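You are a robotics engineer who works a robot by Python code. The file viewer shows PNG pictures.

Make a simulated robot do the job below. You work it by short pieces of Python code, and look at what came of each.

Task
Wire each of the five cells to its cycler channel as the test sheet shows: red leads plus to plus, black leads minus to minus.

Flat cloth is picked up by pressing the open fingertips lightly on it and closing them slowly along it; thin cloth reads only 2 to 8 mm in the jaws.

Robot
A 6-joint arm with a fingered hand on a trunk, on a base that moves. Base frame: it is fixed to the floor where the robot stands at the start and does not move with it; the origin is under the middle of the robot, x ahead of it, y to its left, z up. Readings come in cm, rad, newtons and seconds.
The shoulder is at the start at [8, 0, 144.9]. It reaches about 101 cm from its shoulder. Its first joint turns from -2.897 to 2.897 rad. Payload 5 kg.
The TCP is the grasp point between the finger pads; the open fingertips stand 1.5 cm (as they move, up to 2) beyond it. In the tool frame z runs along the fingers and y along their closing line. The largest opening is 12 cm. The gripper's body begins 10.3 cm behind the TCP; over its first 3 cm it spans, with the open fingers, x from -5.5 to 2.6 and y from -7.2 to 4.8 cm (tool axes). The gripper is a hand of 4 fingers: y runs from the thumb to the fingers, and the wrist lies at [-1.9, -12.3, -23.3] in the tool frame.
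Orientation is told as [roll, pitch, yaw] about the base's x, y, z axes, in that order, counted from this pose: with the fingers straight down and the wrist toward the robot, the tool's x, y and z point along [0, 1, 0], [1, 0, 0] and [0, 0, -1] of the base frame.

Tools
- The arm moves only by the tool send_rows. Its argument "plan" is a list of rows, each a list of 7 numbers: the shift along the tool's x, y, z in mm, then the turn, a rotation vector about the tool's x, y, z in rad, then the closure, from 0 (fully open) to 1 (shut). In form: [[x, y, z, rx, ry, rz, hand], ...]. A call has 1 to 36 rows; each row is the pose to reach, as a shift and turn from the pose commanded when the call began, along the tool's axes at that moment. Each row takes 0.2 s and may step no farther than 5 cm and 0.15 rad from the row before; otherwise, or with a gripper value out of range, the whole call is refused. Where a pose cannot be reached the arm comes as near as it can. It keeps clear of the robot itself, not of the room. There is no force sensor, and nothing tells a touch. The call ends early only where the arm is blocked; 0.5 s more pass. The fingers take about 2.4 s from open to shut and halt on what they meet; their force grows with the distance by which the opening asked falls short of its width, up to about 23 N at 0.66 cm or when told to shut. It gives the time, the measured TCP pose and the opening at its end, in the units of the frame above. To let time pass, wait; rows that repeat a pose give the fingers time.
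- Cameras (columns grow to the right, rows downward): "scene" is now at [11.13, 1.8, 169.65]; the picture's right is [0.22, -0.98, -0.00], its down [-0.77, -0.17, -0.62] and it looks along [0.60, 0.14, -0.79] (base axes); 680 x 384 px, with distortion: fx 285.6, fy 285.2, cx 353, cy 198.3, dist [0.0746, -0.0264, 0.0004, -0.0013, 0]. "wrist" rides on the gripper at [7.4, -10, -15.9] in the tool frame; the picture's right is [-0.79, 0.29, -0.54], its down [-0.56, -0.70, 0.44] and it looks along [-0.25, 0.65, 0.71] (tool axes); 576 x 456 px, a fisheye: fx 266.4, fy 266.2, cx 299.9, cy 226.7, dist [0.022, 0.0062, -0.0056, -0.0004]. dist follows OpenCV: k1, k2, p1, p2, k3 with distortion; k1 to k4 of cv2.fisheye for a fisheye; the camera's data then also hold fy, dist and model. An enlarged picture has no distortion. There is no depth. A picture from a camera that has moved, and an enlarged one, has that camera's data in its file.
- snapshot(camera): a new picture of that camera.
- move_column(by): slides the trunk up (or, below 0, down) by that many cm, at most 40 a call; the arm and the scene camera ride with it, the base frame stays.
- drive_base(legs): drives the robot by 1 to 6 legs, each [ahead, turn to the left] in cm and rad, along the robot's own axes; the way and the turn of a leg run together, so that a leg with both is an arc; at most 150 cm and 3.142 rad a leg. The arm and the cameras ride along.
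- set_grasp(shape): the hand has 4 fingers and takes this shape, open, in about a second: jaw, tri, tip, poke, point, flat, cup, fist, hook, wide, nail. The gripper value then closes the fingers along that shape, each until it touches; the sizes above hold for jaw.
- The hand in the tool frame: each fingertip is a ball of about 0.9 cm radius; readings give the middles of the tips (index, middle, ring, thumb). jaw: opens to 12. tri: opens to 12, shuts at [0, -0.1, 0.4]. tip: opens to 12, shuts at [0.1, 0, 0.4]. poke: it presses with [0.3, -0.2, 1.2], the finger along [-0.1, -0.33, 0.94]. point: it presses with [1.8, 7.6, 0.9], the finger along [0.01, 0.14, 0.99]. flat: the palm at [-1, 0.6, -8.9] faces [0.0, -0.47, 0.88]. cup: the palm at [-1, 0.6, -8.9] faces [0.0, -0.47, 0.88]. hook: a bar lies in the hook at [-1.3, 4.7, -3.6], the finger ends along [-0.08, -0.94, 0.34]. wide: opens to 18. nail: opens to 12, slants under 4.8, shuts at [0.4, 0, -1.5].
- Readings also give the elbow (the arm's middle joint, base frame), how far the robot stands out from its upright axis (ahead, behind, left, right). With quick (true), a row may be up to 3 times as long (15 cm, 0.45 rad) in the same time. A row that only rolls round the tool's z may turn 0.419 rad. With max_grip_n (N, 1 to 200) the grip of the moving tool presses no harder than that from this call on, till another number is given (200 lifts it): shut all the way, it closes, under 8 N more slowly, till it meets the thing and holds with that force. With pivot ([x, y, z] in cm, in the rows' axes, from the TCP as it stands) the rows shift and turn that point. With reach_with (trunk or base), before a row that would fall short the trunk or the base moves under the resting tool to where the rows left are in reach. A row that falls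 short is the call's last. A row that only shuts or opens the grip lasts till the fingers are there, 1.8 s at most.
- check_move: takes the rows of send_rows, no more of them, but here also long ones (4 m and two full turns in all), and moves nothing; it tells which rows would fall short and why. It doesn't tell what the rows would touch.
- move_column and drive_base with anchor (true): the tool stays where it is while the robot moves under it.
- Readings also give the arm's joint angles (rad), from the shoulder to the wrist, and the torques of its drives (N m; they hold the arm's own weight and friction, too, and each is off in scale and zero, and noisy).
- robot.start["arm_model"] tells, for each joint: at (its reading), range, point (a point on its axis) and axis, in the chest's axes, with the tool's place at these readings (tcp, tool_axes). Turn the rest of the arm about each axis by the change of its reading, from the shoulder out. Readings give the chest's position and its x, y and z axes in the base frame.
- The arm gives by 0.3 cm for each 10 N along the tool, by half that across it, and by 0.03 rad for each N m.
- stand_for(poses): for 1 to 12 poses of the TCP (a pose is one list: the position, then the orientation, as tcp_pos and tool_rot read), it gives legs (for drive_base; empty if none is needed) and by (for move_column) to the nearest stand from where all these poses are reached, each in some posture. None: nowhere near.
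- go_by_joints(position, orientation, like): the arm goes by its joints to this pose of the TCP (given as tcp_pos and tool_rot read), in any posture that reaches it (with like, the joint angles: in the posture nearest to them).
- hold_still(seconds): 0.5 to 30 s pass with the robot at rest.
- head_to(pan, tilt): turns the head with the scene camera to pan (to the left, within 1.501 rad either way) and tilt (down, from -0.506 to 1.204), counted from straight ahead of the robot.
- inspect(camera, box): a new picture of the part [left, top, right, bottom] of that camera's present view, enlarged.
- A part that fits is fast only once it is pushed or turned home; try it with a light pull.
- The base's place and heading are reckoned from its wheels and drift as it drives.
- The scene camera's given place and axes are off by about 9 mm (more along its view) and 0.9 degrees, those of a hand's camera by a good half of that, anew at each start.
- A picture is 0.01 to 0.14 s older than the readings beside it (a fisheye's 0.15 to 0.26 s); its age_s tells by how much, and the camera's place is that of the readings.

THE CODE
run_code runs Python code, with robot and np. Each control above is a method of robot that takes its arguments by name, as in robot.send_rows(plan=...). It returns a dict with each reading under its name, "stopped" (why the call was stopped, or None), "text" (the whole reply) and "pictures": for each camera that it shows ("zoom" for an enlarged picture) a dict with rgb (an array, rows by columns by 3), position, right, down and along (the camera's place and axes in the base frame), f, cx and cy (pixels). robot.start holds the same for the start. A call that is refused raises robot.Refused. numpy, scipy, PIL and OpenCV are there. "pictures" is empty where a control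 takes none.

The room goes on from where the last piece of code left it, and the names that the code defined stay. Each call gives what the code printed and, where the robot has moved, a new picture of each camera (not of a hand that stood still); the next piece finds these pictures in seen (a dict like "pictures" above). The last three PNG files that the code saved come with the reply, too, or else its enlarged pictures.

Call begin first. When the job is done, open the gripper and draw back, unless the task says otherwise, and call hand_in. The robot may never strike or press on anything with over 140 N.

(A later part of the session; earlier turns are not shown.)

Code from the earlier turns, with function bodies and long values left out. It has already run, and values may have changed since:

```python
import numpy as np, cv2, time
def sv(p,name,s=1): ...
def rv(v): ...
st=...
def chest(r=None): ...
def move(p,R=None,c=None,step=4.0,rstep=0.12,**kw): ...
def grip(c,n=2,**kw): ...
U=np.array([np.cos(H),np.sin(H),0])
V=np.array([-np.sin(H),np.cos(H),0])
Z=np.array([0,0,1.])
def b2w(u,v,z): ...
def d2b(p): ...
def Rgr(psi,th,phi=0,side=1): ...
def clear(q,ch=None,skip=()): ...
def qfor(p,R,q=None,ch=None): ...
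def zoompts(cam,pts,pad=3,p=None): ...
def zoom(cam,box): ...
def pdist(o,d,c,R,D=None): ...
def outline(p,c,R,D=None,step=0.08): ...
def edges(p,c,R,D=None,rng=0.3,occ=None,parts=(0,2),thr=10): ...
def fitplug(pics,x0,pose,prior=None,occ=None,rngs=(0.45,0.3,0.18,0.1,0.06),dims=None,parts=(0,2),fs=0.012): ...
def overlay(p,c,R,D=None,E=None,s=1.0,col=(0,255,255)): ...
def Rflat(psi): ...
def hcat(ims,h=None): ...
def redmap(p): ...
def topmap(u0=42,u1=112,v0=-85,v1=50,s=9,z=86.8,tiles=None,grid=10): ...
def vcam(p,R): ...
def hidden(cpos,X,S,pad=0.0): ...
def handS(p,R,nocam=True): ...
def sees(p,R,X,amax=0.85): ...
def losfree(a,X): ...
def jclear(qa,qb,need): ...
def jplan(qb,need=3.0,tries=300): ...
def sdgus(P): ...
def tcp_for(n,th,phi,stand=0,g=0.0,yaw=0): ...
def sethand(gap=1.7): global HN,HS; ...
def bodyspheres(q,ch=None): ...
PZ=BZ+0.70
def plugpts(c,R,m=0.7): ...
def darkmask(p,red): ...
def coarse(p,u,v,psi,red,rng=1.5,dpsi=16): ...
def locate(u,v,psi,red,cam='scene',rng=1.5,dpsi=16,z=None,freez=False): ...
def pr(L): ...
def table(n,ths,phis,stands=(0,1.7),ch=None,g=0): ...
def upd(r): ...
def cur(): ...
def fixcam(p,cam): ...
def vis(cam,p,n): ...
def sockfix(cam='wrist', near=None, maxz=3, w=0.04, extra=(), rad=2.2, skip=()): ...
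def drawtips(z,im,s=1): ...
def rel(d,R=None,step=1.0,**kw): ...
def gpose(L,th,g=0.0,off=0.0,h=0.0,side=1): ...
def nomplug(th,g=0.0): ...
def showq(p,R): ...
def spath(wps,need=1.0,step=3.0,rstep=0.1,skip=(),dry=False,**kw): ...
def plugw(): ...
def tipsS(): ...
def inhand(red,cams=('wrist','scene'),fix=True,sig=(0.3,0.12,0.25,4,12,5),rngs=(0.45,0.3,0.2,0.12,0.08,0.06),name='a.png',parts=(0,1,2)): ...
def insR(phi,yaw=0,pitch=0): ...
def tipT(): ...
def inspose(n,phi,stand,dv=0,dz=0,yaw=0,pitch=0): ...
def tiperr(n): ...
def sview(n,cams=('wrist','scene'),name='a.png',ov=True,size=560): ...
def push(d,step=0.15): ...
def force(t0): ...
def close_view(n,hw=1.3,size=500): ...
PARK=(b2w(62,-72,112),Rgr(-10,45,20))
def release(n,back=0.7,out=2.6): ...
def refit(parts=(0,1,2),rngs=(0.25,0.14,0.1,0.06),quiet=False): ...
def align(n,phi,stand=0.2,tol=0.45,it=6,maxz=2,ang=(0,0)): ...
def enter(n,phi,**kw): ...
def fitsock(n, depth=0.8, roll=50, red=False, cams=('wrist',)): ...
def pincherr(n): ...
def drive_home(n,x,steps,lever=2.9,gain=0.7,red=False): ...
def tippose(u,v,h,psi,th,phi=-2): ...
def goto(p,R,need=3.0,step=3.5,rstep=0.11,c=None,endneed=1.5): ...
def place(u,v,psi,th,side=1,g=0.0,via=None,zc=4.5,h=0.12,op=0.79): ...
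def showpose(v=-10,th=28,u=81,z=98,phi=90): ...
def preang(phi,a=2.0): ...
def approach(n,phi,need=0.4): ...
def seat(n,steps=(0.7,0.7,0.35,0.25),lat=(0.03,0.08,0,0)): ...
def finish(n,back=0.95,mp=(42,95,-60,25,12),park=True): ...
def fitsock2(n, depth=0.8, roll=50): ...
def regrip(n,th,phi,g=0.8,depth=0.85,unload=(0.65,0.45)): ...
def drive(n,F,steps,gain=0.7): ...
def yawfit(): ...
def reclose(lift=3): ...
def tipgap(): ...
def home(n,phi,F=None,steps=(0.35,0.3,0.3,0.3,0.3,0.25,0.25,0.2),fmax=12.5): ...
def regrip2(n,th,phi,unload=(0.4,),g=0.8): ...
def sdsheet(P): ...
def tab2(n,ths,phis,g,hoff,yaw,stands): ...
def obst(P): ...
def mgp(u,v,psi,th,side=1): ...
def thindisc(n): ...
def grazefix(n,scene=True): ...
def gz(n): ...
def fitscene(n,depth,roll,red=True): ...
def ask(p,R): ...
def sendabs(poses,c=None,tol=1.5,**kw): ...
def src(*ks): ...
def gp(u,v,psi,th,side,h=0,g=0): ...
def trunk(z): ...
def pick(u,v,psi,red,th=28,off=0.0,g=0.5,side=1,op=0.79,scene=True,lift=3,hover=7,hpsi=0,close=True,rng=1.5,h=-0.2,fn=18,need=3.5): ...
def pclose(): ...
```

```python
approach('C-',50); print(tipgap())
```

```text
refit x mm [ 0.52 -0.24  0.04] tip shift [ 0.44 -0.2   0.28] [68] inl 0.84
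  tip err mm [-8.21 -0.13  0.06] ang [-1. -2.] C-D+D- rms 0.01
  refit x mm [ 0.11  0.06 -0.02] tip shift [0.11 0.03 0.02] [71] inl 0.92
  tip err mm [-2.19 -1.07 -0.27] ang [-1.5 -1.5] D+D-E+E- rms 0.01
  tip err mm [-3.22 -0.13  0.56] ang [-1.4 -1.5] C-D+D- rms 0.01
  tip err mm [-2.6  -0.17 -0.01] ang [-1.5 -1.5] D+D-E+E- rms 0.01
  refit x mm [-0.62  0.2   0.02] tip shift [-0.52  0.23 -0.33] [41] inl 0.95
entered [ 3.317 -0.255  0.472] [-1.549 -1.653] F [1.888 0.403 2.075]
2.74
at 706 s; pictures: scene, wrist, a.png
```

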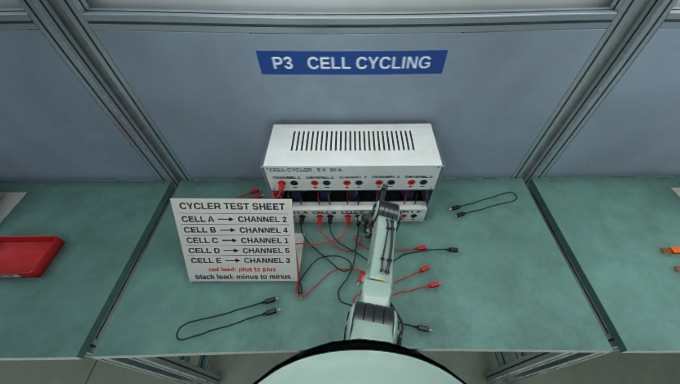

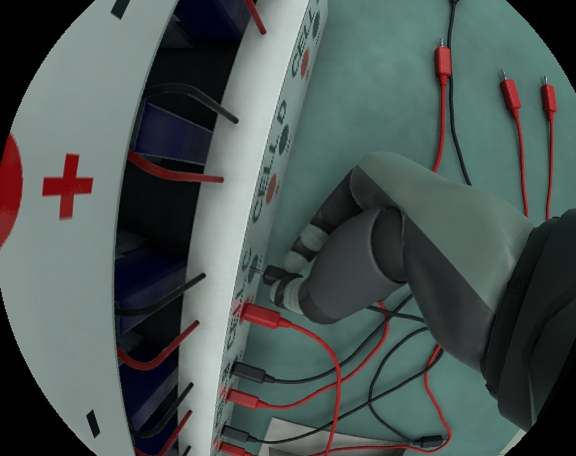

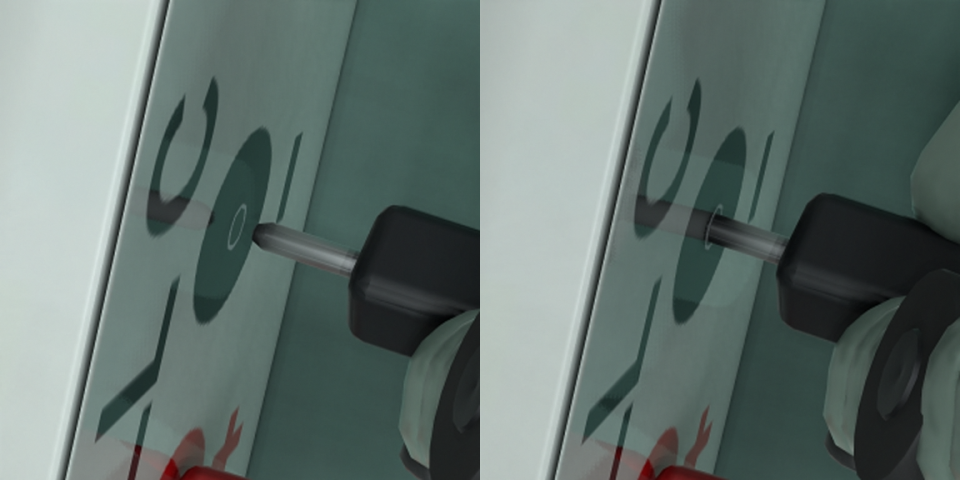

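```python
home('C-',50,steps=(0.3,0.25)); push(0.3); print(force(st.t0),tipgap()); F=fitsock2('C-',st.F['depth']+0.1,st.F['roll']); sv(close_view('C-'),'b.png')
```

```text
C- depth mm 3.5 tilt 2.1 roll 46.3 [42] inl 0.98
   C- depth mm 4.4 tilt 0.4 roll 47.1 [42] inl 1.00
   push 0.3 lat [-0.6 -0.7] F [3.7 0.6 2. ] 4 [0.21, 1.24, 0.46] [0.08, -1.4, 0.4]
   C- depth mm 7.6 tilt -0.3 roll 46.7 [42] inl 0.95
   push 0.25 lat [-0.1 -0.3] F [ 3.1 -0.   2.6] 3 [0.21, 1.24, 0.46] [0.08, -1.4, 0.4]
RESULT more
[ 7.734  1.535 -0.488] 2.7
   C- depth mm 9.0 tilt -4.3 roll 5.0 [64] inl 0.45
at 709 s; pictures: scene, wrist, a.png, b.png
```

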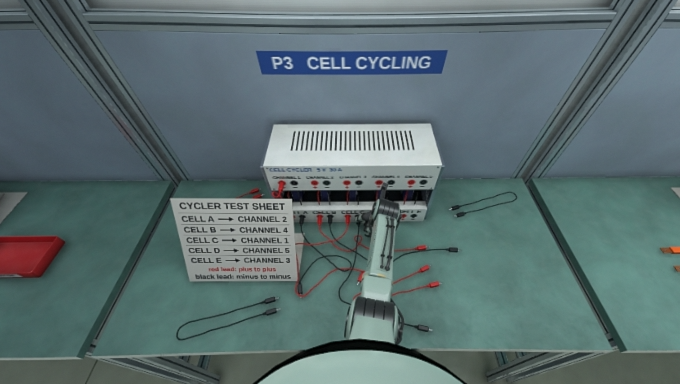

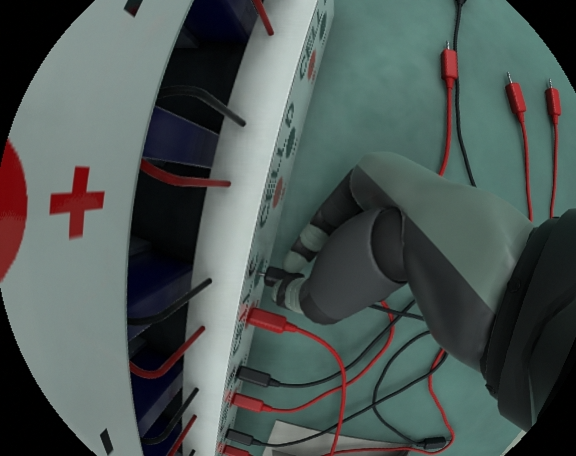

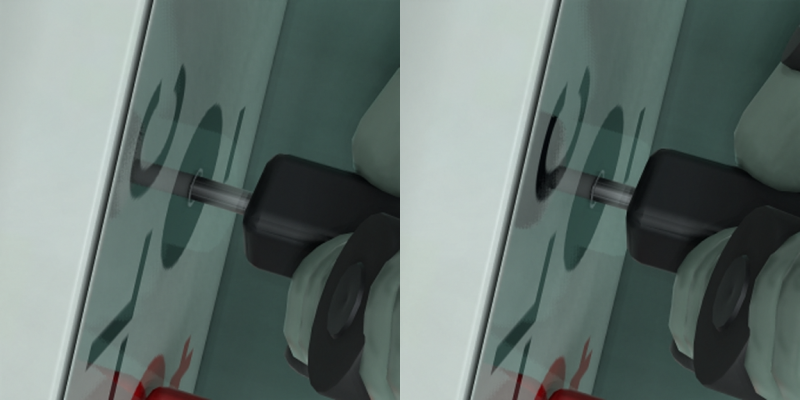

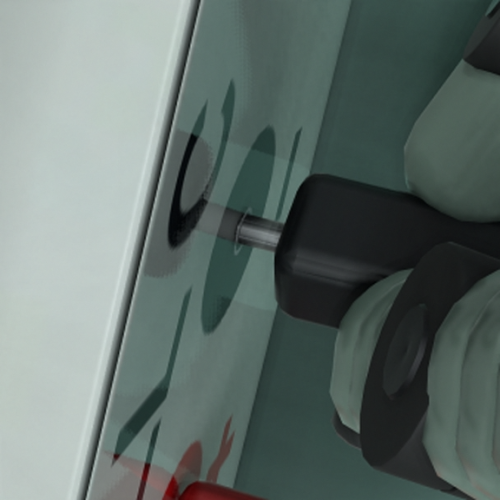

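```python
F,ims=regrip2('C-',30,48); sv(hcat(ims,480),'b.png'); print(tipgap(),st.pl[0])
```

```text
unloaded [ 0.81  -0.179  2.116]
unloaded [0.091 0.066 0.092]
   C- depth mm 8.6 tilt 0.3 roll 47.6 [73] inl 0.97
regrip err [-0.468 -0.187 -0.188]
   C- depth mm 8.6 tilt -1.0 roll 45.6 [74] inl 0.84
2.62 [ 0.707 -0.234  0.856]
at 715 s; pictures: scene, wrist, b.png
```

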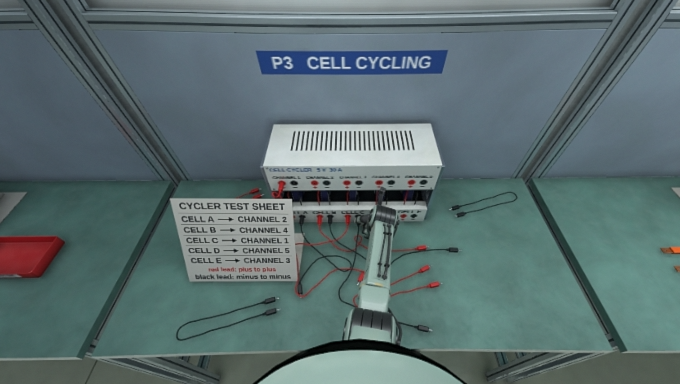

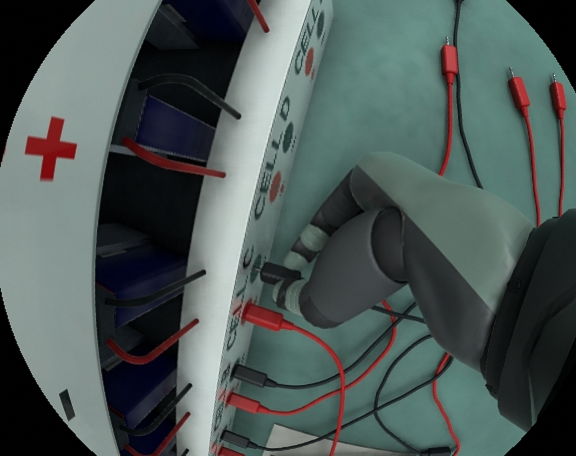

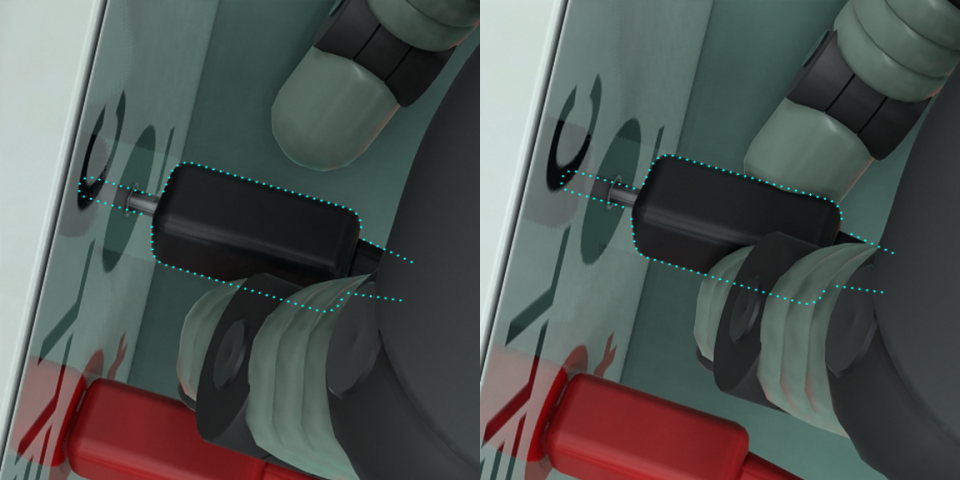

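```python
home('C-',48,F=F,fmax=15)
```

```text
C- depth mm 8.4 tilt 0.1 roll 46.2 [74] inl 0.89
   push 0.35 lat [0.3 0.3] F [7.  1.7 1.2] 4 [0.22, 1.21, 0.5] [-0.04, -1.41, 0.34]
   C- depth mm 8.4 tilt 0.9 roll 46.9 [73] inl 0.88
   push 0.3 lat [-0.1  0.3] F [9.5 1.7 0.8] 4 [0.22, 1.21, 0.5] [-0.07, -1.48, 0.35]
   C- depth mm 9.4 tilt -2.2 roll 43.4 [76] inl 0.71
   push 0.3 lat [-0.4  0.4] F [14.1  2.7  0.2] 4 [0.22, 1.21, 0.5] [-0.22, -1.39, 0.33]
   C- depth mm 13.6 tilt -1.9 roll 44.7 [73] inl 0.84
   push 0.3 lat [0.5 0.7] F [13.4  2.   0.3] 3 [0.22, 1.21, 0.5] [-0.11, -1.48, 0.25]
RESULT home
at 718 s; pictures: scene, wrist, a.png
```

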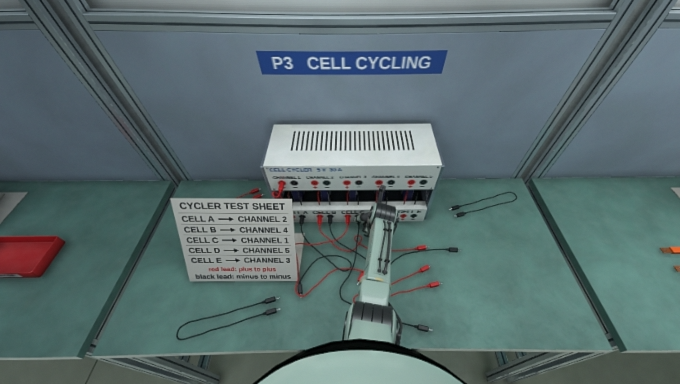

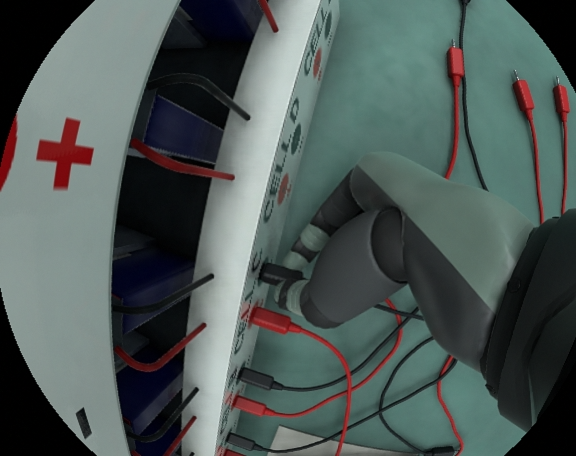

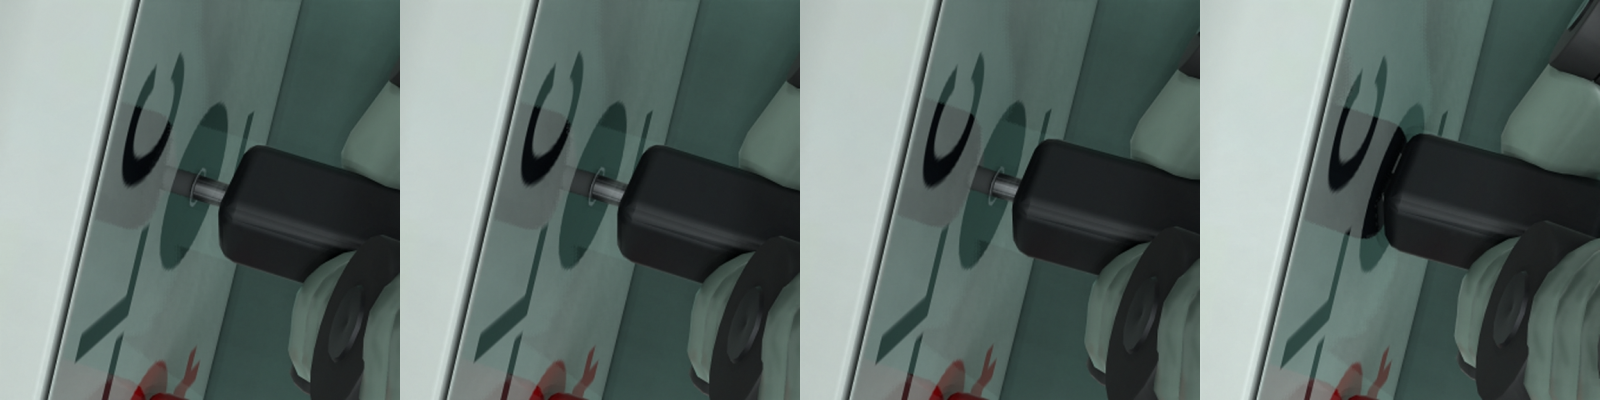

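```python
push(0.2); finish('C-',back=0.95,mp=(42,95,-75,25,11))
```

```text
unloaded [1.68  0.013 2.606]
pull [-3.35  -0.229  3.864]
at 730 s; pictures: scene, wrist, a.png, b.png
```

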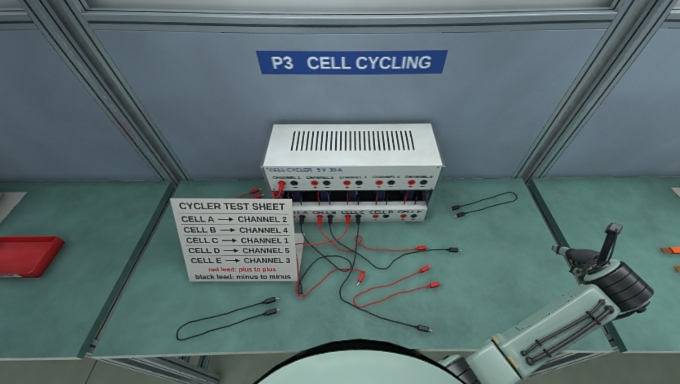

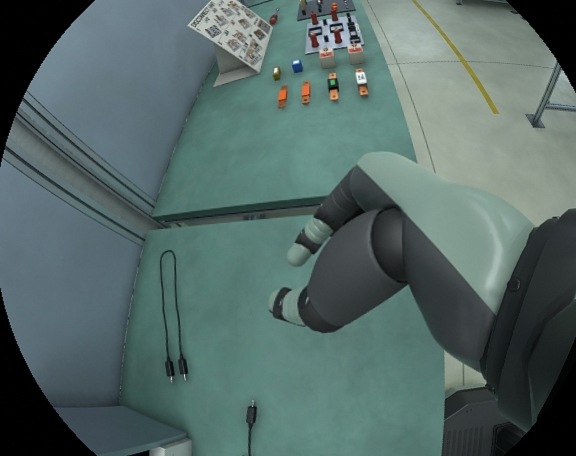

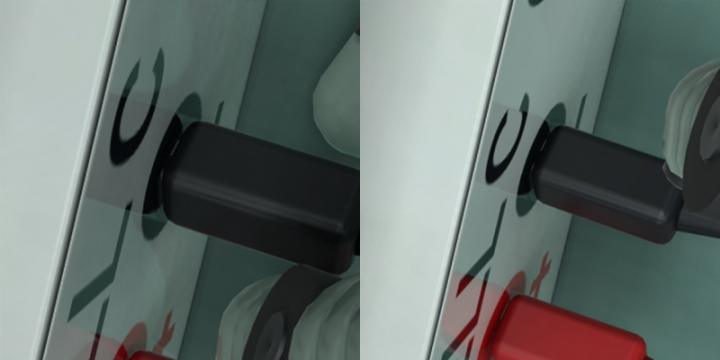

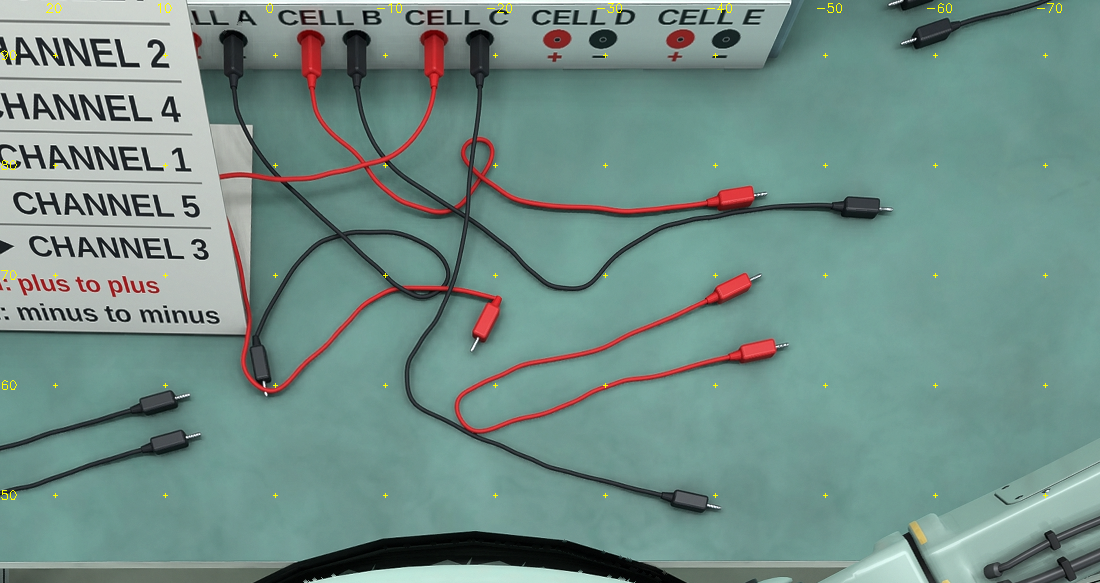

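```python
L=locate(49.5,-37.6,-102,False); pr(L)
c0,C0=chest()
def scanpick(u,v,psi,dzs=(0,-6,-12,-20,-28),shift=(0,0,0)):
    c0,C0=chest(); c0=c0+U*shift[0]+V*shift[1]; C0=rv(Z*np.radians(shift[2]))@C0
    for dz in dzs:
        ch=(c0+Z*dz,C0)
        print('z %.0f'%ch[0][2],'A',['%d:%.2f'%(th,qfor(*gp(u,v,psi,th,1),ch=ch)[1]) for th in(16,22,28,34)],'B',['%d:%.2f'%(th,qfor(*gp(u,v,psi,th,-1),ch=ch)[1]) for th in(-28,-20,-10,0,12)])
scanpick(L['u'],L['v'],L['psi'])
for sh in[(-4,0,0),(-6,0,0),(0,0,15),(0,0,-15)]:
    print(sh); scanpick(L['u'],L['v'],L['psi'],(0,-6,-12),sh)
```

```text
plug u 49.39 v -37.60 psi -102.5 dz -0.00 sc 0.70 [92] inl 0.77
z 155 A ['16:-0.11', '22:-0.09', '28:-0.11', '34:-0.06'] B ['-28:0.15', '-20:0.08', '-10:0.01', '0:-0.07', '12:-0.14']
z 149 A ['16:-0.28', '22:-0.26', '28:-0.24', '34:-0.22'] B ['-28:0.13', '-20:0.07', '-10:-0.00', '0:-0.08', '12:-0.15']
z 143 A ['16:-0.43', '22:-0.41', '28:-0.39', '34:-0.37'] B ['-28:0.14', '-20:0.08', '-10:0.01', '0:-0.06', '12:-0.14']
z 135 A ['16:-0.62', '22:-0.59', '28:-0.56', '34:-0.53'] B ['-28:0.15', '-20:0.14', '-10:0.09', '0:0.02', '12:-0.06']
z 127 A ['16:-0.77', '22:-0.72', '28:-0.68', '34:-0.64'] B ['-28:-0.01', '-20:0.01', '-10:0.05', '0:0.03', '12:-0.04']
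(-4, 0, 0)
z 155 A ['16:-0.07', '22:-0.13', '28:-0.07', '34:-0.02'] B ['-28:0.19', '-20:0.13', '-10:0.06', '0:-0.01', '12:-0.07']
z 149 A ['16:-0.25', '22:-0.23', '28:-0.22', '34:-0.20'] B ['-28:0.17', '-20:0.12', '-10:0.05', '0:-0.01', '12:-0.08']
z 143 A ['16:-0.41', '22:-0.39', '28:-0.37', '34:-0.35'] B ['-28:0.18', '-20:0.13', '-10:0.07', '0:0.01', '12:-0.06']
(-6, 0, 0)
z 155 A ['16:-0.08', '22:-0.12', '28:-0.04', '34:0.01'] B ['-28:0.22', '-20:0.16', '-10:0.09', '0:0.03', '12:-0.03']
z 149 A ['16:-0.23', '22:-0.22', '28:-0.20', '34:-0.18'] B ['-28:0.20', '-20:0.14', '-10:0.08', '0:0.02', '12:-0.04']
z 143 A ['16:-0.40', '22:-0.38', '28:-0.35', '34:-0.33'] B ['-28:0.20', '-20:0.16', '-10:0.10', '0:0.04', '12:-0.02']
(0, 0, 15)
z 155 A ['16:-0.08', '22:-0.06', '28:-0.13', '34:-0.06'] B ['-28:0.20', '-20:0.13', '-10:0.05', '0:-0.02', '12:-0.10']
z 149 A ['16:-0.25', '22:-0.23', '28:-0.21', '34:-0.19'] B ['-28:0.18', '-20:0.12', '-10:0.04', '0:-0.03', '12:-0.11']
z 143 A ['16:-0.41', '22:-0.38', '28:-0.36', '34:-0.33'] B ['-28:0.19', '-20:0.13', '-10:0.06', '0:-0.01', '12:-0.09']
(0, 0, -15)
z 155 A ['16:-0.13', '22:-0.13', '28:-0.10', '34:-0.08'] B ['-28:0.11', '-20:0.04', '-10:-0.03', '0:-0.10', '12:-0.17']
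z 149 A ['16:-0.30', '22:-0.28', '28:-0.26', '34:-0.25'] B ['-28:0.09', '-20:0.03', '-10:-0.04', '0:-0.11', '12:-0.18']
z 143 A ['16:-0.45', '22:-0.43', '28:-0.41', '34:-0.39'] B ['-28:0.09', '-20:0.04', '-10:-0.03', '0:-0.09', '12:-0.17']
at 730 s; pictures: 2003_zoom.png
```

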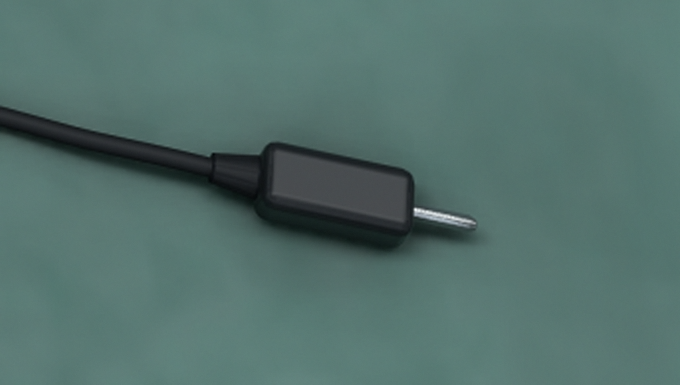

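```python
def place(u,v,psi,th,side=1,g=0.0,via=None,zc=3,h=0.12,op=0.79,back=None):
    L=dict(u=u,v=v,psi=psi,R=Rflat(psi)); p,R=gpose(L,th,g,0,h,side); p0,R0_=cur()
    wps=[(np.r_[p0[:2],max(p0[2],p[2]+zc)],R0_)]+(via or [])+[(p+Z*zc,R),(p+Z*1.0,R)]
    spath(wps,need=0.3,step=2.5); sockfix(maxz=1); move(p,R,step=0.4)
    grip(op); sethand(12*(1-op)); p,R=cur()
    for dps in ([0,-15,15,-30,30] if back is None else [back]):
        try:
            spath([(p+Z*2.6,R),(p+Z*7,rv(Z*np.radians(dps))@R)],need=-0.5,step=2); return
        except Exception as e:
            if 'not reachable' not in str(e): raise
    spath([(p+Z*2.6,R)],need=-0.5,step=2)
pick(L['u'],L['v'],L['psi'],False,th=-25,g=0,side=-1,h=-0.05)
print([ '%.2f'%qfor(*gp(56.5,-42.5,ps,-22,-1,h))[1] for ps in(-55,-45,-35) for h in(0,3)])
```

```text
plug u 49.40 v -37.59 psi -102.4 dz -0.00 sc 0.73 [94] inl 0.76
margin 0.13 {'bench': (2.8, 'ring'), 'cycler': (34.9, 'index'), 'wall': (57.4, 'index'), 'sheet': (41.8, 'index'), 'strut': (48.4, 'index')}
plug u 49.35 v -37.46 psi -102.8 dz -0.00 sc 0.34 [44] inl 0.98
plug u 49.37 v -37.38 psi -103.0 dz -0.00 sc 0.41 [73] inl 0.74
press [ 1.   1.8 -5. ]
at bench, err mm [-0.778 -1.042  1.318]
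gap 0.74 0.85 [0.24, 1.21, 0.54] [-0.01, -1.53, 0.32]
['0.32', '0.24', '0.28', '0.19', '0.27', '0.15']
at 740 s; pictures: scene, wrist, a.png
```

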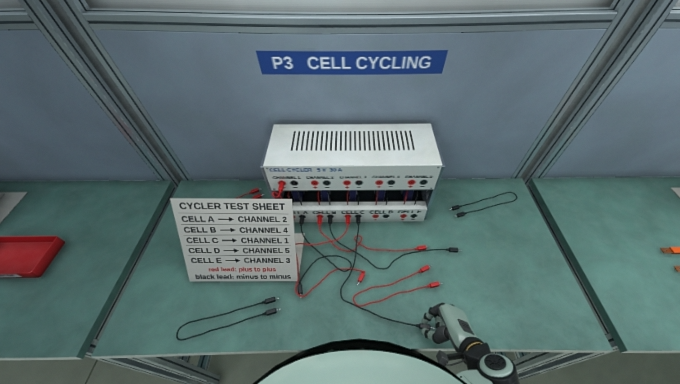

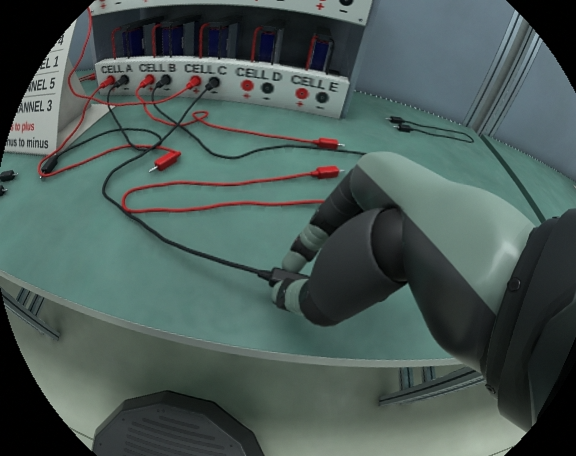

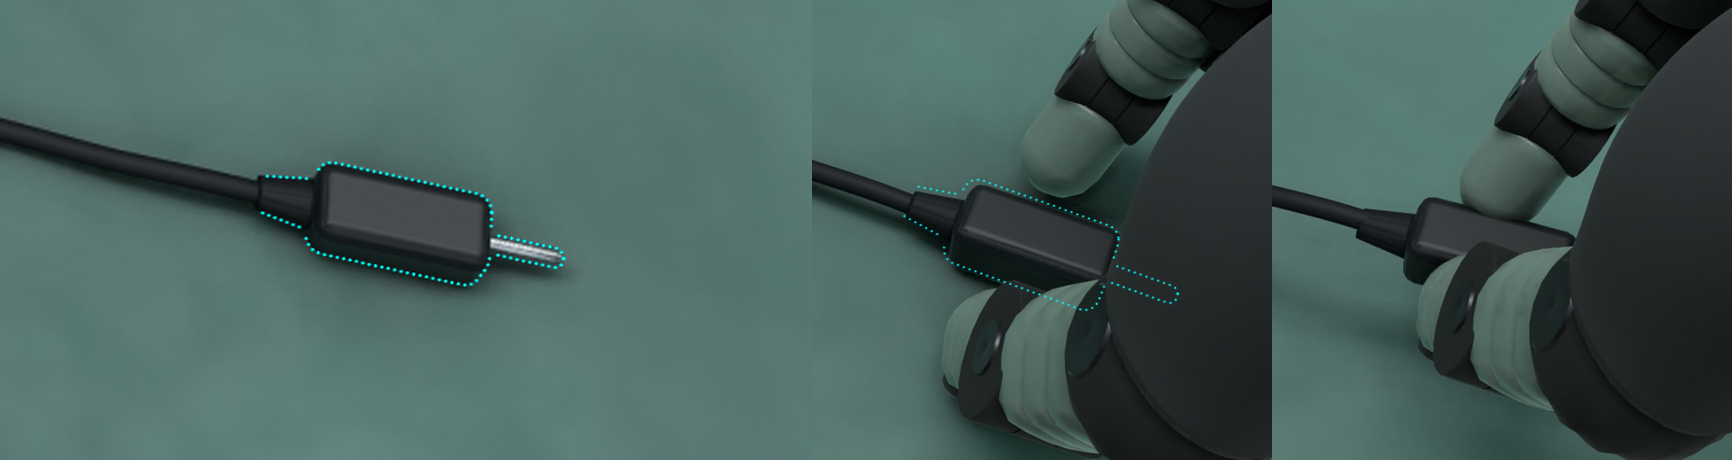

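```python
place(57,-42,-35,-24,side=-1,via=[gp(51,-41,-70,-24,-1,3)])
goto(*PARK,need=4); sv(topmap(42,95,-75,25,11),'b.png')
```

```text
at 754 s; pictures: scene, wrist, b.png
```

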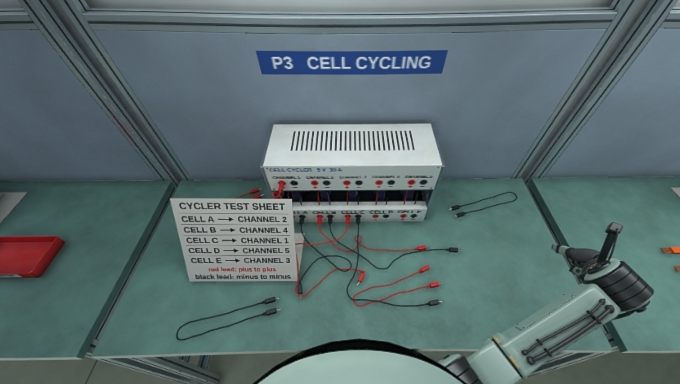

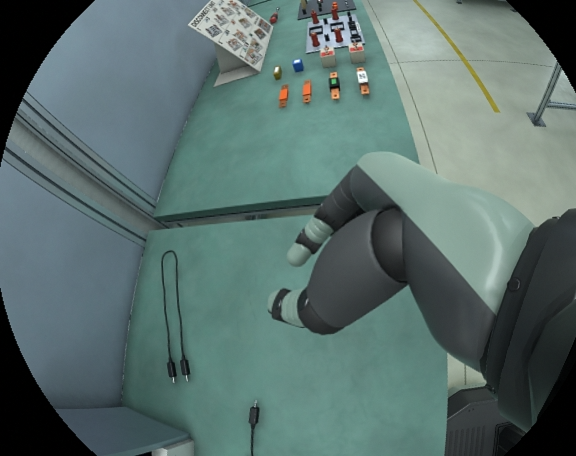

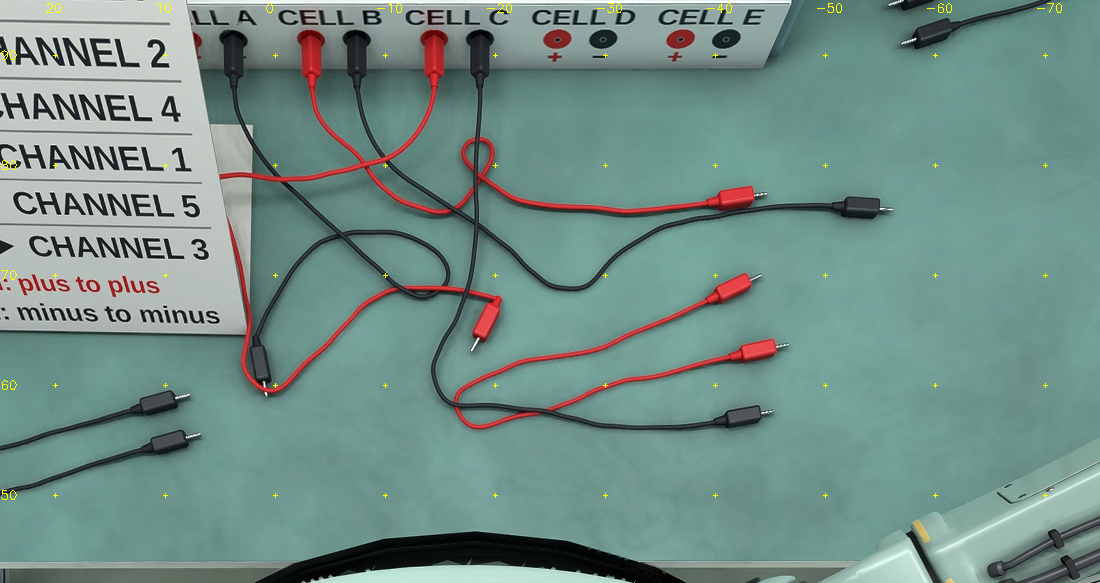

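```python
tab2('1-',(20,24,28),(60,70,76,82,88),0.5,0.42,-2,(-1.4,0.3,1.5))
tab2('1-',(24,28,30),(60,70,76,82,88),0.8,0.0,0,(-1.4,0.3))
```

```text
1- g 0.5 yaw -2 (-1.4, 0.3, 1.5) (60, 70, 76, 82, 88)
 20   0.6 she ring 0.33|  0.7 she ring 0.40|  0.8 she ring 0.44|  0.8 she ring 0.49|  0.9 she ring 0.53|
 24   0.2 she ring 0.37|  0.4 she ring 0.44|  0.4 she ring 0.49|  0.4 she ring 0.53|  0.5 she ring 0.57|
 28  -0.1 she ring 0.41| -0.0 she ring 0.49|  0.0 she ring 0.53|  0.0 she ring 0.56|  0.0 she ring 0.56|
1- g 0.8 yaw 0 (-1.4, 0.3) (60, 70, 76, 82, 88)
 24   0.8 she ring 0.40|  1.0 she ring 0.47|  1.1 she ring 0.52|  1.2 she ring 0.56|  1.2 she ring 0.60|
 28   0.5 she ring 0.44|  0.7 she ring 0.52|  0.7 she ring 0.56|  0.8 she ring 0.57|  0.8 she ring 0.57|
 30   0.3 she ring 0.47|  0.5 she ring 0.54|  0.5 she ring 0.57|  0.6 she ring 0.56|  0.7 she ring 0.55|
at 754 s; pictures: none, as the robot has not moved
```

```python
tab2('1-',(20,24,28),(60,70,76,82,88),0.5,-0.42,-2,(-1.4,0.3,1.5))
tab2('2+',(24,28),(30,40,50,60,70,82),0.5,-0.42,-2,(-1.4,0.3,1.5))
tab2('4+',(24,28),(30,40,50,60,70,82),0.5,-0.42,-2,(-1.4,0.3,1.5))
tab2('5-',(24,28),(30,40,50,60,70,82),0.5,-0.42,-2,(-1.4,0.3,1.5))
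```

```text
1- g 0.5 yaw -2 (-1.4, 0.3, 1.5) (60, 70, 76, 82, 88)
 20   1.3 she ring 0.31|  1.5 she ring 0.39|  1.6 she ring 0.43|  1.6 she ring 0.47|  1.7 she ring 0.51|
 24   1.0 she ring 0.35|  1.1 she ring 0.43|  1.2 she ring 0.47|  1.2 she ring 0.52|  1.3 she ring 0.56|
 28   0.6 she ring 0.40|  0.8 she ring 0.47|  0.8 she ring 0.52|  0.9 she ring 0.56|  0.9 she ring 0.56|
2+ g 0.5 yaw -2 (-1.4, 0.3, 1.5) (30, 40, 50, 60, 70, 82)
 24   2.0 cyc inde 0.19|  2.0 cyc inde 0.22|  2.0 cyc inde 0.26|  2.0 cyc inde 0.31|  2.0 cyc inde 0.37|  2.0 cyc inde 0.44|
 28   2.2 cyc inde 0.23|  2.2 cyc inde 0.26|  2.2 cyc inde 0.30|  2.2 cyc inde 0.36|  2.2 cyc inde 0.42|  2.2 cyc inde 0.49|
4+ g 0.5 yaw -2 (-1.4, 0.3, 1.5) (30, 40, 50, 60, 70, 82)
 24   2.0 cyc inde 0.24|  2.0 cyc inde 0.23|  2.0 cyc inde 0.23|  2.0 cyc inde 0.24|  2.0 cyc inde 0.25|  2.0 cyc inde 0.27|
 28   2.2 cyc inde 0.29|  2.2 cyc inde 0.28|  2.2 cyc inde 0.27|  2.2 cyc inde 0.28|  2.2 cyc inde 0.29|  2.2 cyc inde 0.31|
5- g 0.5 yaw -2 (-1.4, 0.3, 1.5) (30, 40, 50, 60, 70, 82)
 24   2.0 cyc inde 0.33|  2.0 cyc inde 0.30|  2.0 cyc inde 0.28|  2.0 cyc inde 0.28|  2.0 cyc inde 0.29| -9.0 ik       -9.00|
 28   2.2 cyc inde 0.38|  2.2 cyc inde 0.34|  2.2 cyc inde 0.32|  2.2 cyc inde 0.31|  2.2 cyc inde 0.31|  2.2 cyc inde 0.33|
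at 754 s; pictures: none, as the robot has not moved
```

```python
pick(57.2,-42.6,-79,False,th=23,hpsi=15)
```

```text
plug u 57.04 v -42.41 psi -79.8 dz -0.00 sc 0.76 [100] inl 0.69
margin 0.12 {'bench': (2.8, 'index'), 'cycler': (16.5, 'wrist'), 'wall': (39.0, 'wrist'), 'sheet': (25.2, 'wrist'), 'strut': (31.9, 'wrist')}
plug u 57.23 v -42.45 psi -80.1 dz 0.00 sc 0.48 [58] inl 0.81
plug u 57.21 v -42.42 psi -80.1 dz -0.00 sc 0.73 [82] inl 0.70
press [-1.9 -1.3 -6.5]
at bench, err mm [ 0.52  -0.068  2.461]
gap 0.63 0.88 [0.3, 1.09, 0.54] [0.15, -1.63, 0.31]
yaw in pinch -0.6 score 74 c [ 0.477 -0.353  1.105]
at 764 s; pictures: scene, wrist, a.png
```

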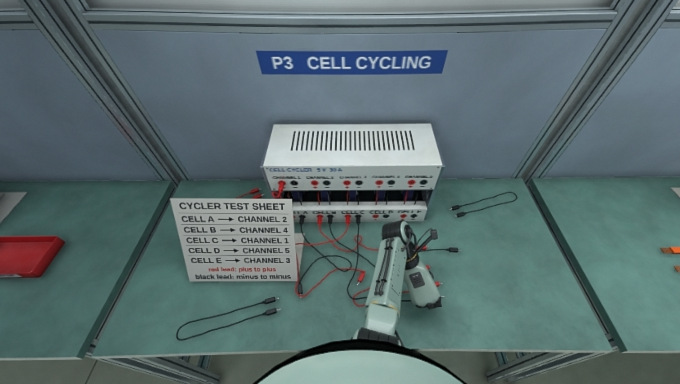

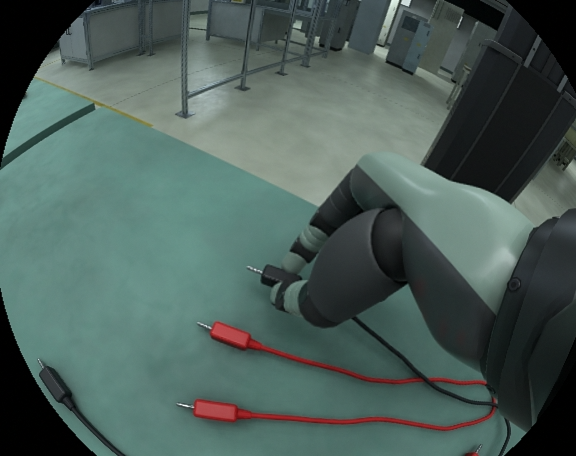

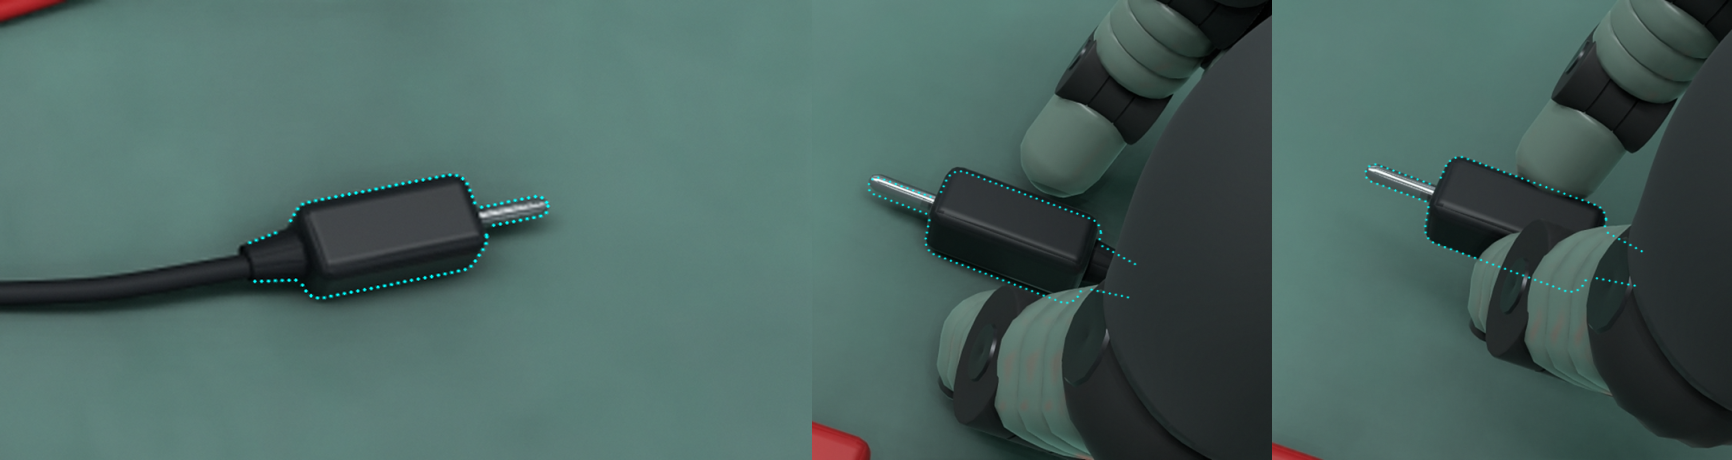

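```python
wp=[gp(60,-41,-50,23,1,6),gp(66,-34,-10,23,1,10),(b2w(74,-22,103),Rgr(0,23,60)),showpose(-12,23,81,114.5)]
spath(wp,dry=True); spath(wp)
inhand(False,sig=(0.3,0.15,0.3,4,12,8),name='b.png'); print(tipgap())
```

```text
30 (np.float64(0.06491105252744722), np.float64(0.10971555462405735)) {'bench': (3.5, 'tips', 0), 'cycler': (6.9, 'tips', 29), 'wall': (28.9, 'cam', 29), 'sheet': (12.7, 'tips', 29), 'strut': (21.0, 'tips', 29)}
fix [(5, [0.0, 0.9, 0.4], 0.05), (4, [1.7, 0.1, -1.2], 0.02)]
inhand c [ 0.512 -0.405  1.159] th 22.6 yaw 1.6 roll 1.7 tip [ 3.272 -0.323  2.307] [81, 67] inl 0.79
2.79
at 771 s; pictures: scene, wrist, b.png
```

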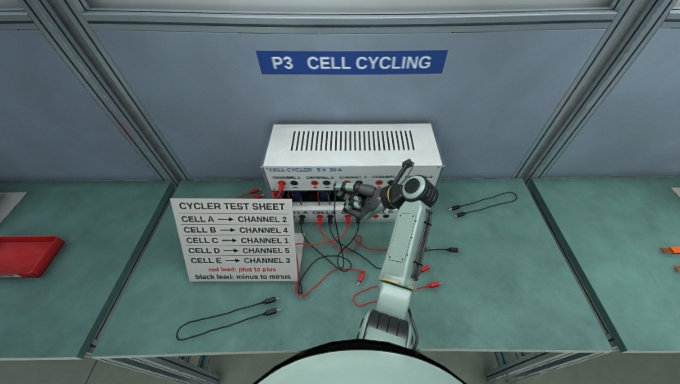

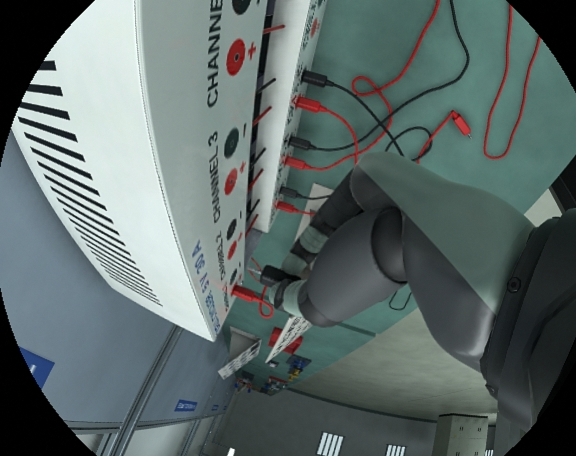

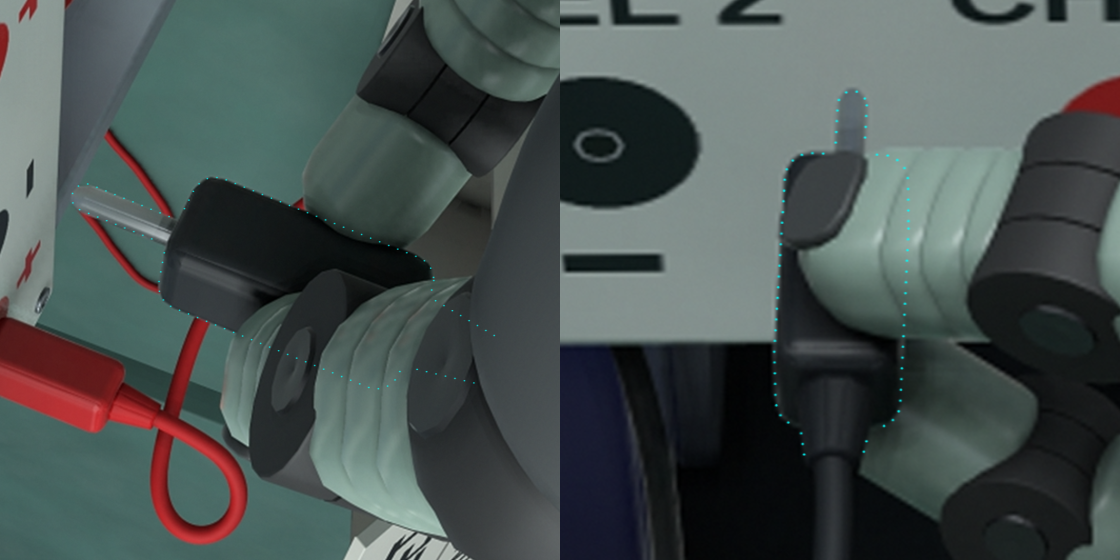

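```python
an=preang(80); wp=[inspose('1-',80,1.2,dv=-9,dz=1.5,yaw=an[0],pitch=an[1]),inspose('1-',80,0.7,dv=-4,yaw=an[0],pitch=an[1])]
spath(wp+[inspose('1-',80,0.7,yaw=an[0],pitch=an[1])],dry=True)
spath(wp,need=0.8,step=2); print(sockfix(maxz=2)); spath([inspose('1-',80,0.7,yaw=an[0],pitch=an[1])],need=0.8,step=1); print(sockfix(maxz=2),tiperr('1-')); sview('1-')
sv(zoompts('scene',[b2w(u,v,z) for u in(75,89) for v in(-12,12) for z in(100,115)]),'b.png')
```

```text
7 (np.float64(0.319727264751138), np.float64(0.07174786759181151)) {'bench': (18.8, 'ring', 6), 'cycler': (3.5, 'tips', 4), 'wall': (25.3, 'cam', 4), 'sheet': (1.6, 'ring', 6), 'strut': (8.9, 'ring', 6)}
{'n': ['2+', '2-', '1-'], 'd': array([-0.158, -0.591,  0.254]), 'rms': 0.06254389802553055, 'rot': array([0.166, 0.005, 0.064])}
{'n': ['1-', '2+', '2-'], 'd': array([-0.463, -0.301,  0.039]), 'rms': 0.02852228550961339, 'rot': array([-0.053, -0.117,  0.179])} (array([-7.624,  0.511, -0.586]), array([-0.468, -2.187]))
at 776 s; pictures: scene, wrist, a.png, b.png
```

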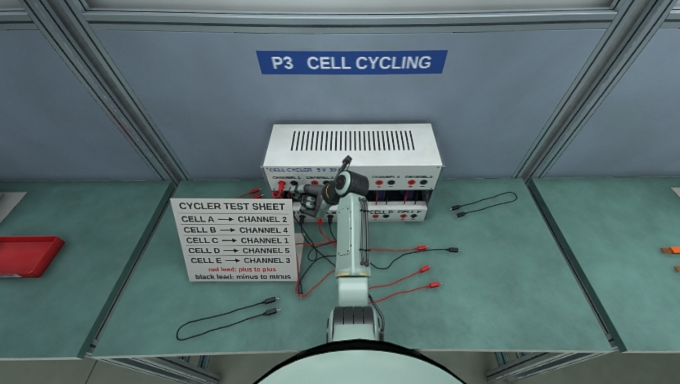

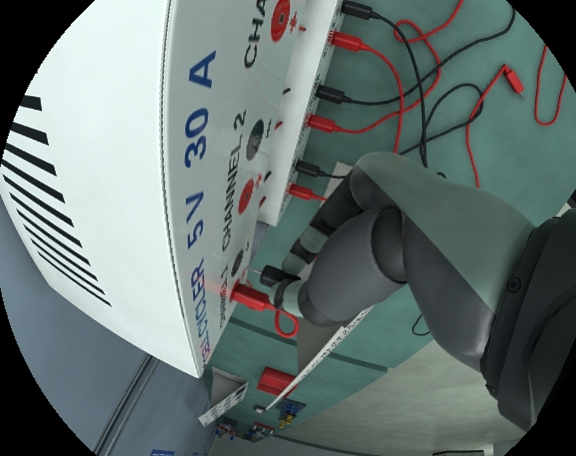

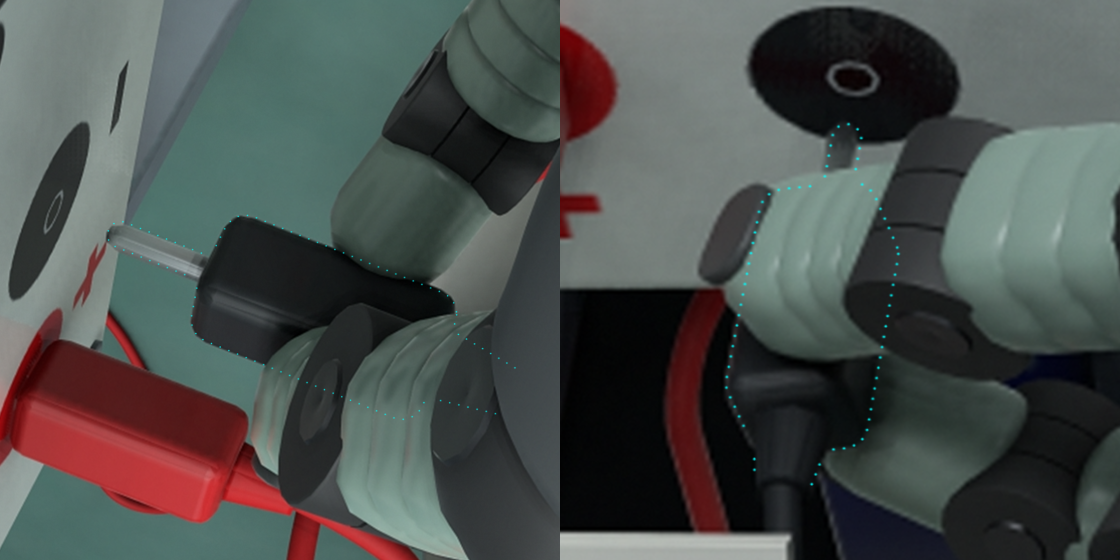

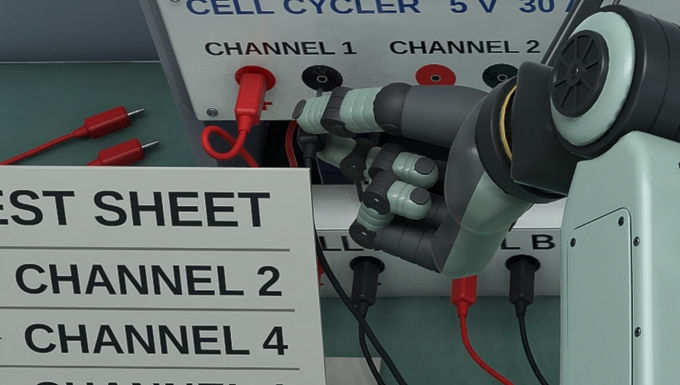

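```python
enter('1-',80,ang=an); print(tipgap())
```

```text
refit x mm [-0.03 -0.02 -0.2 ] tip shift [-0.06 -0.19  0.09] [80] inl 0.78
  tip err mm [-7.72  0.68 -0.53] ang [-0.2 -1.9] 1-2+2- rms 0.02
  refit x mm [-0.   -0.02 -0.46] tip shift [-0.09 -0.43  0.21] [80] inl 0.86
  tip err mm [-2.96 -0.49  0.72] ang [ 0.4 -1.2] 1-2+ rms 0.01
  tip err mm [-1.12  0.78 -0.04] ang [ 0.4 -1.2] 2+ rms 0.00
  tip err mm [-1.72  0.1  -1.15] ang [ 0.5 -1.1] 2+ rms 0.00
  tip err mm [-1.7   0.06  0.45] ang [ 0.4 -1.2] 2+ rms 0.00
  refit x mm [-0.29  0.32 -0.24] tip shift [-0.25  0.08 -0.14] [64] inl 0.82
entered [3.217 0.063 0.66 ] [ 0.753 -0.923] F [2.601 1.416 0.613]
2.8
at 784 s; pictures: scene, wrist, a.png
```

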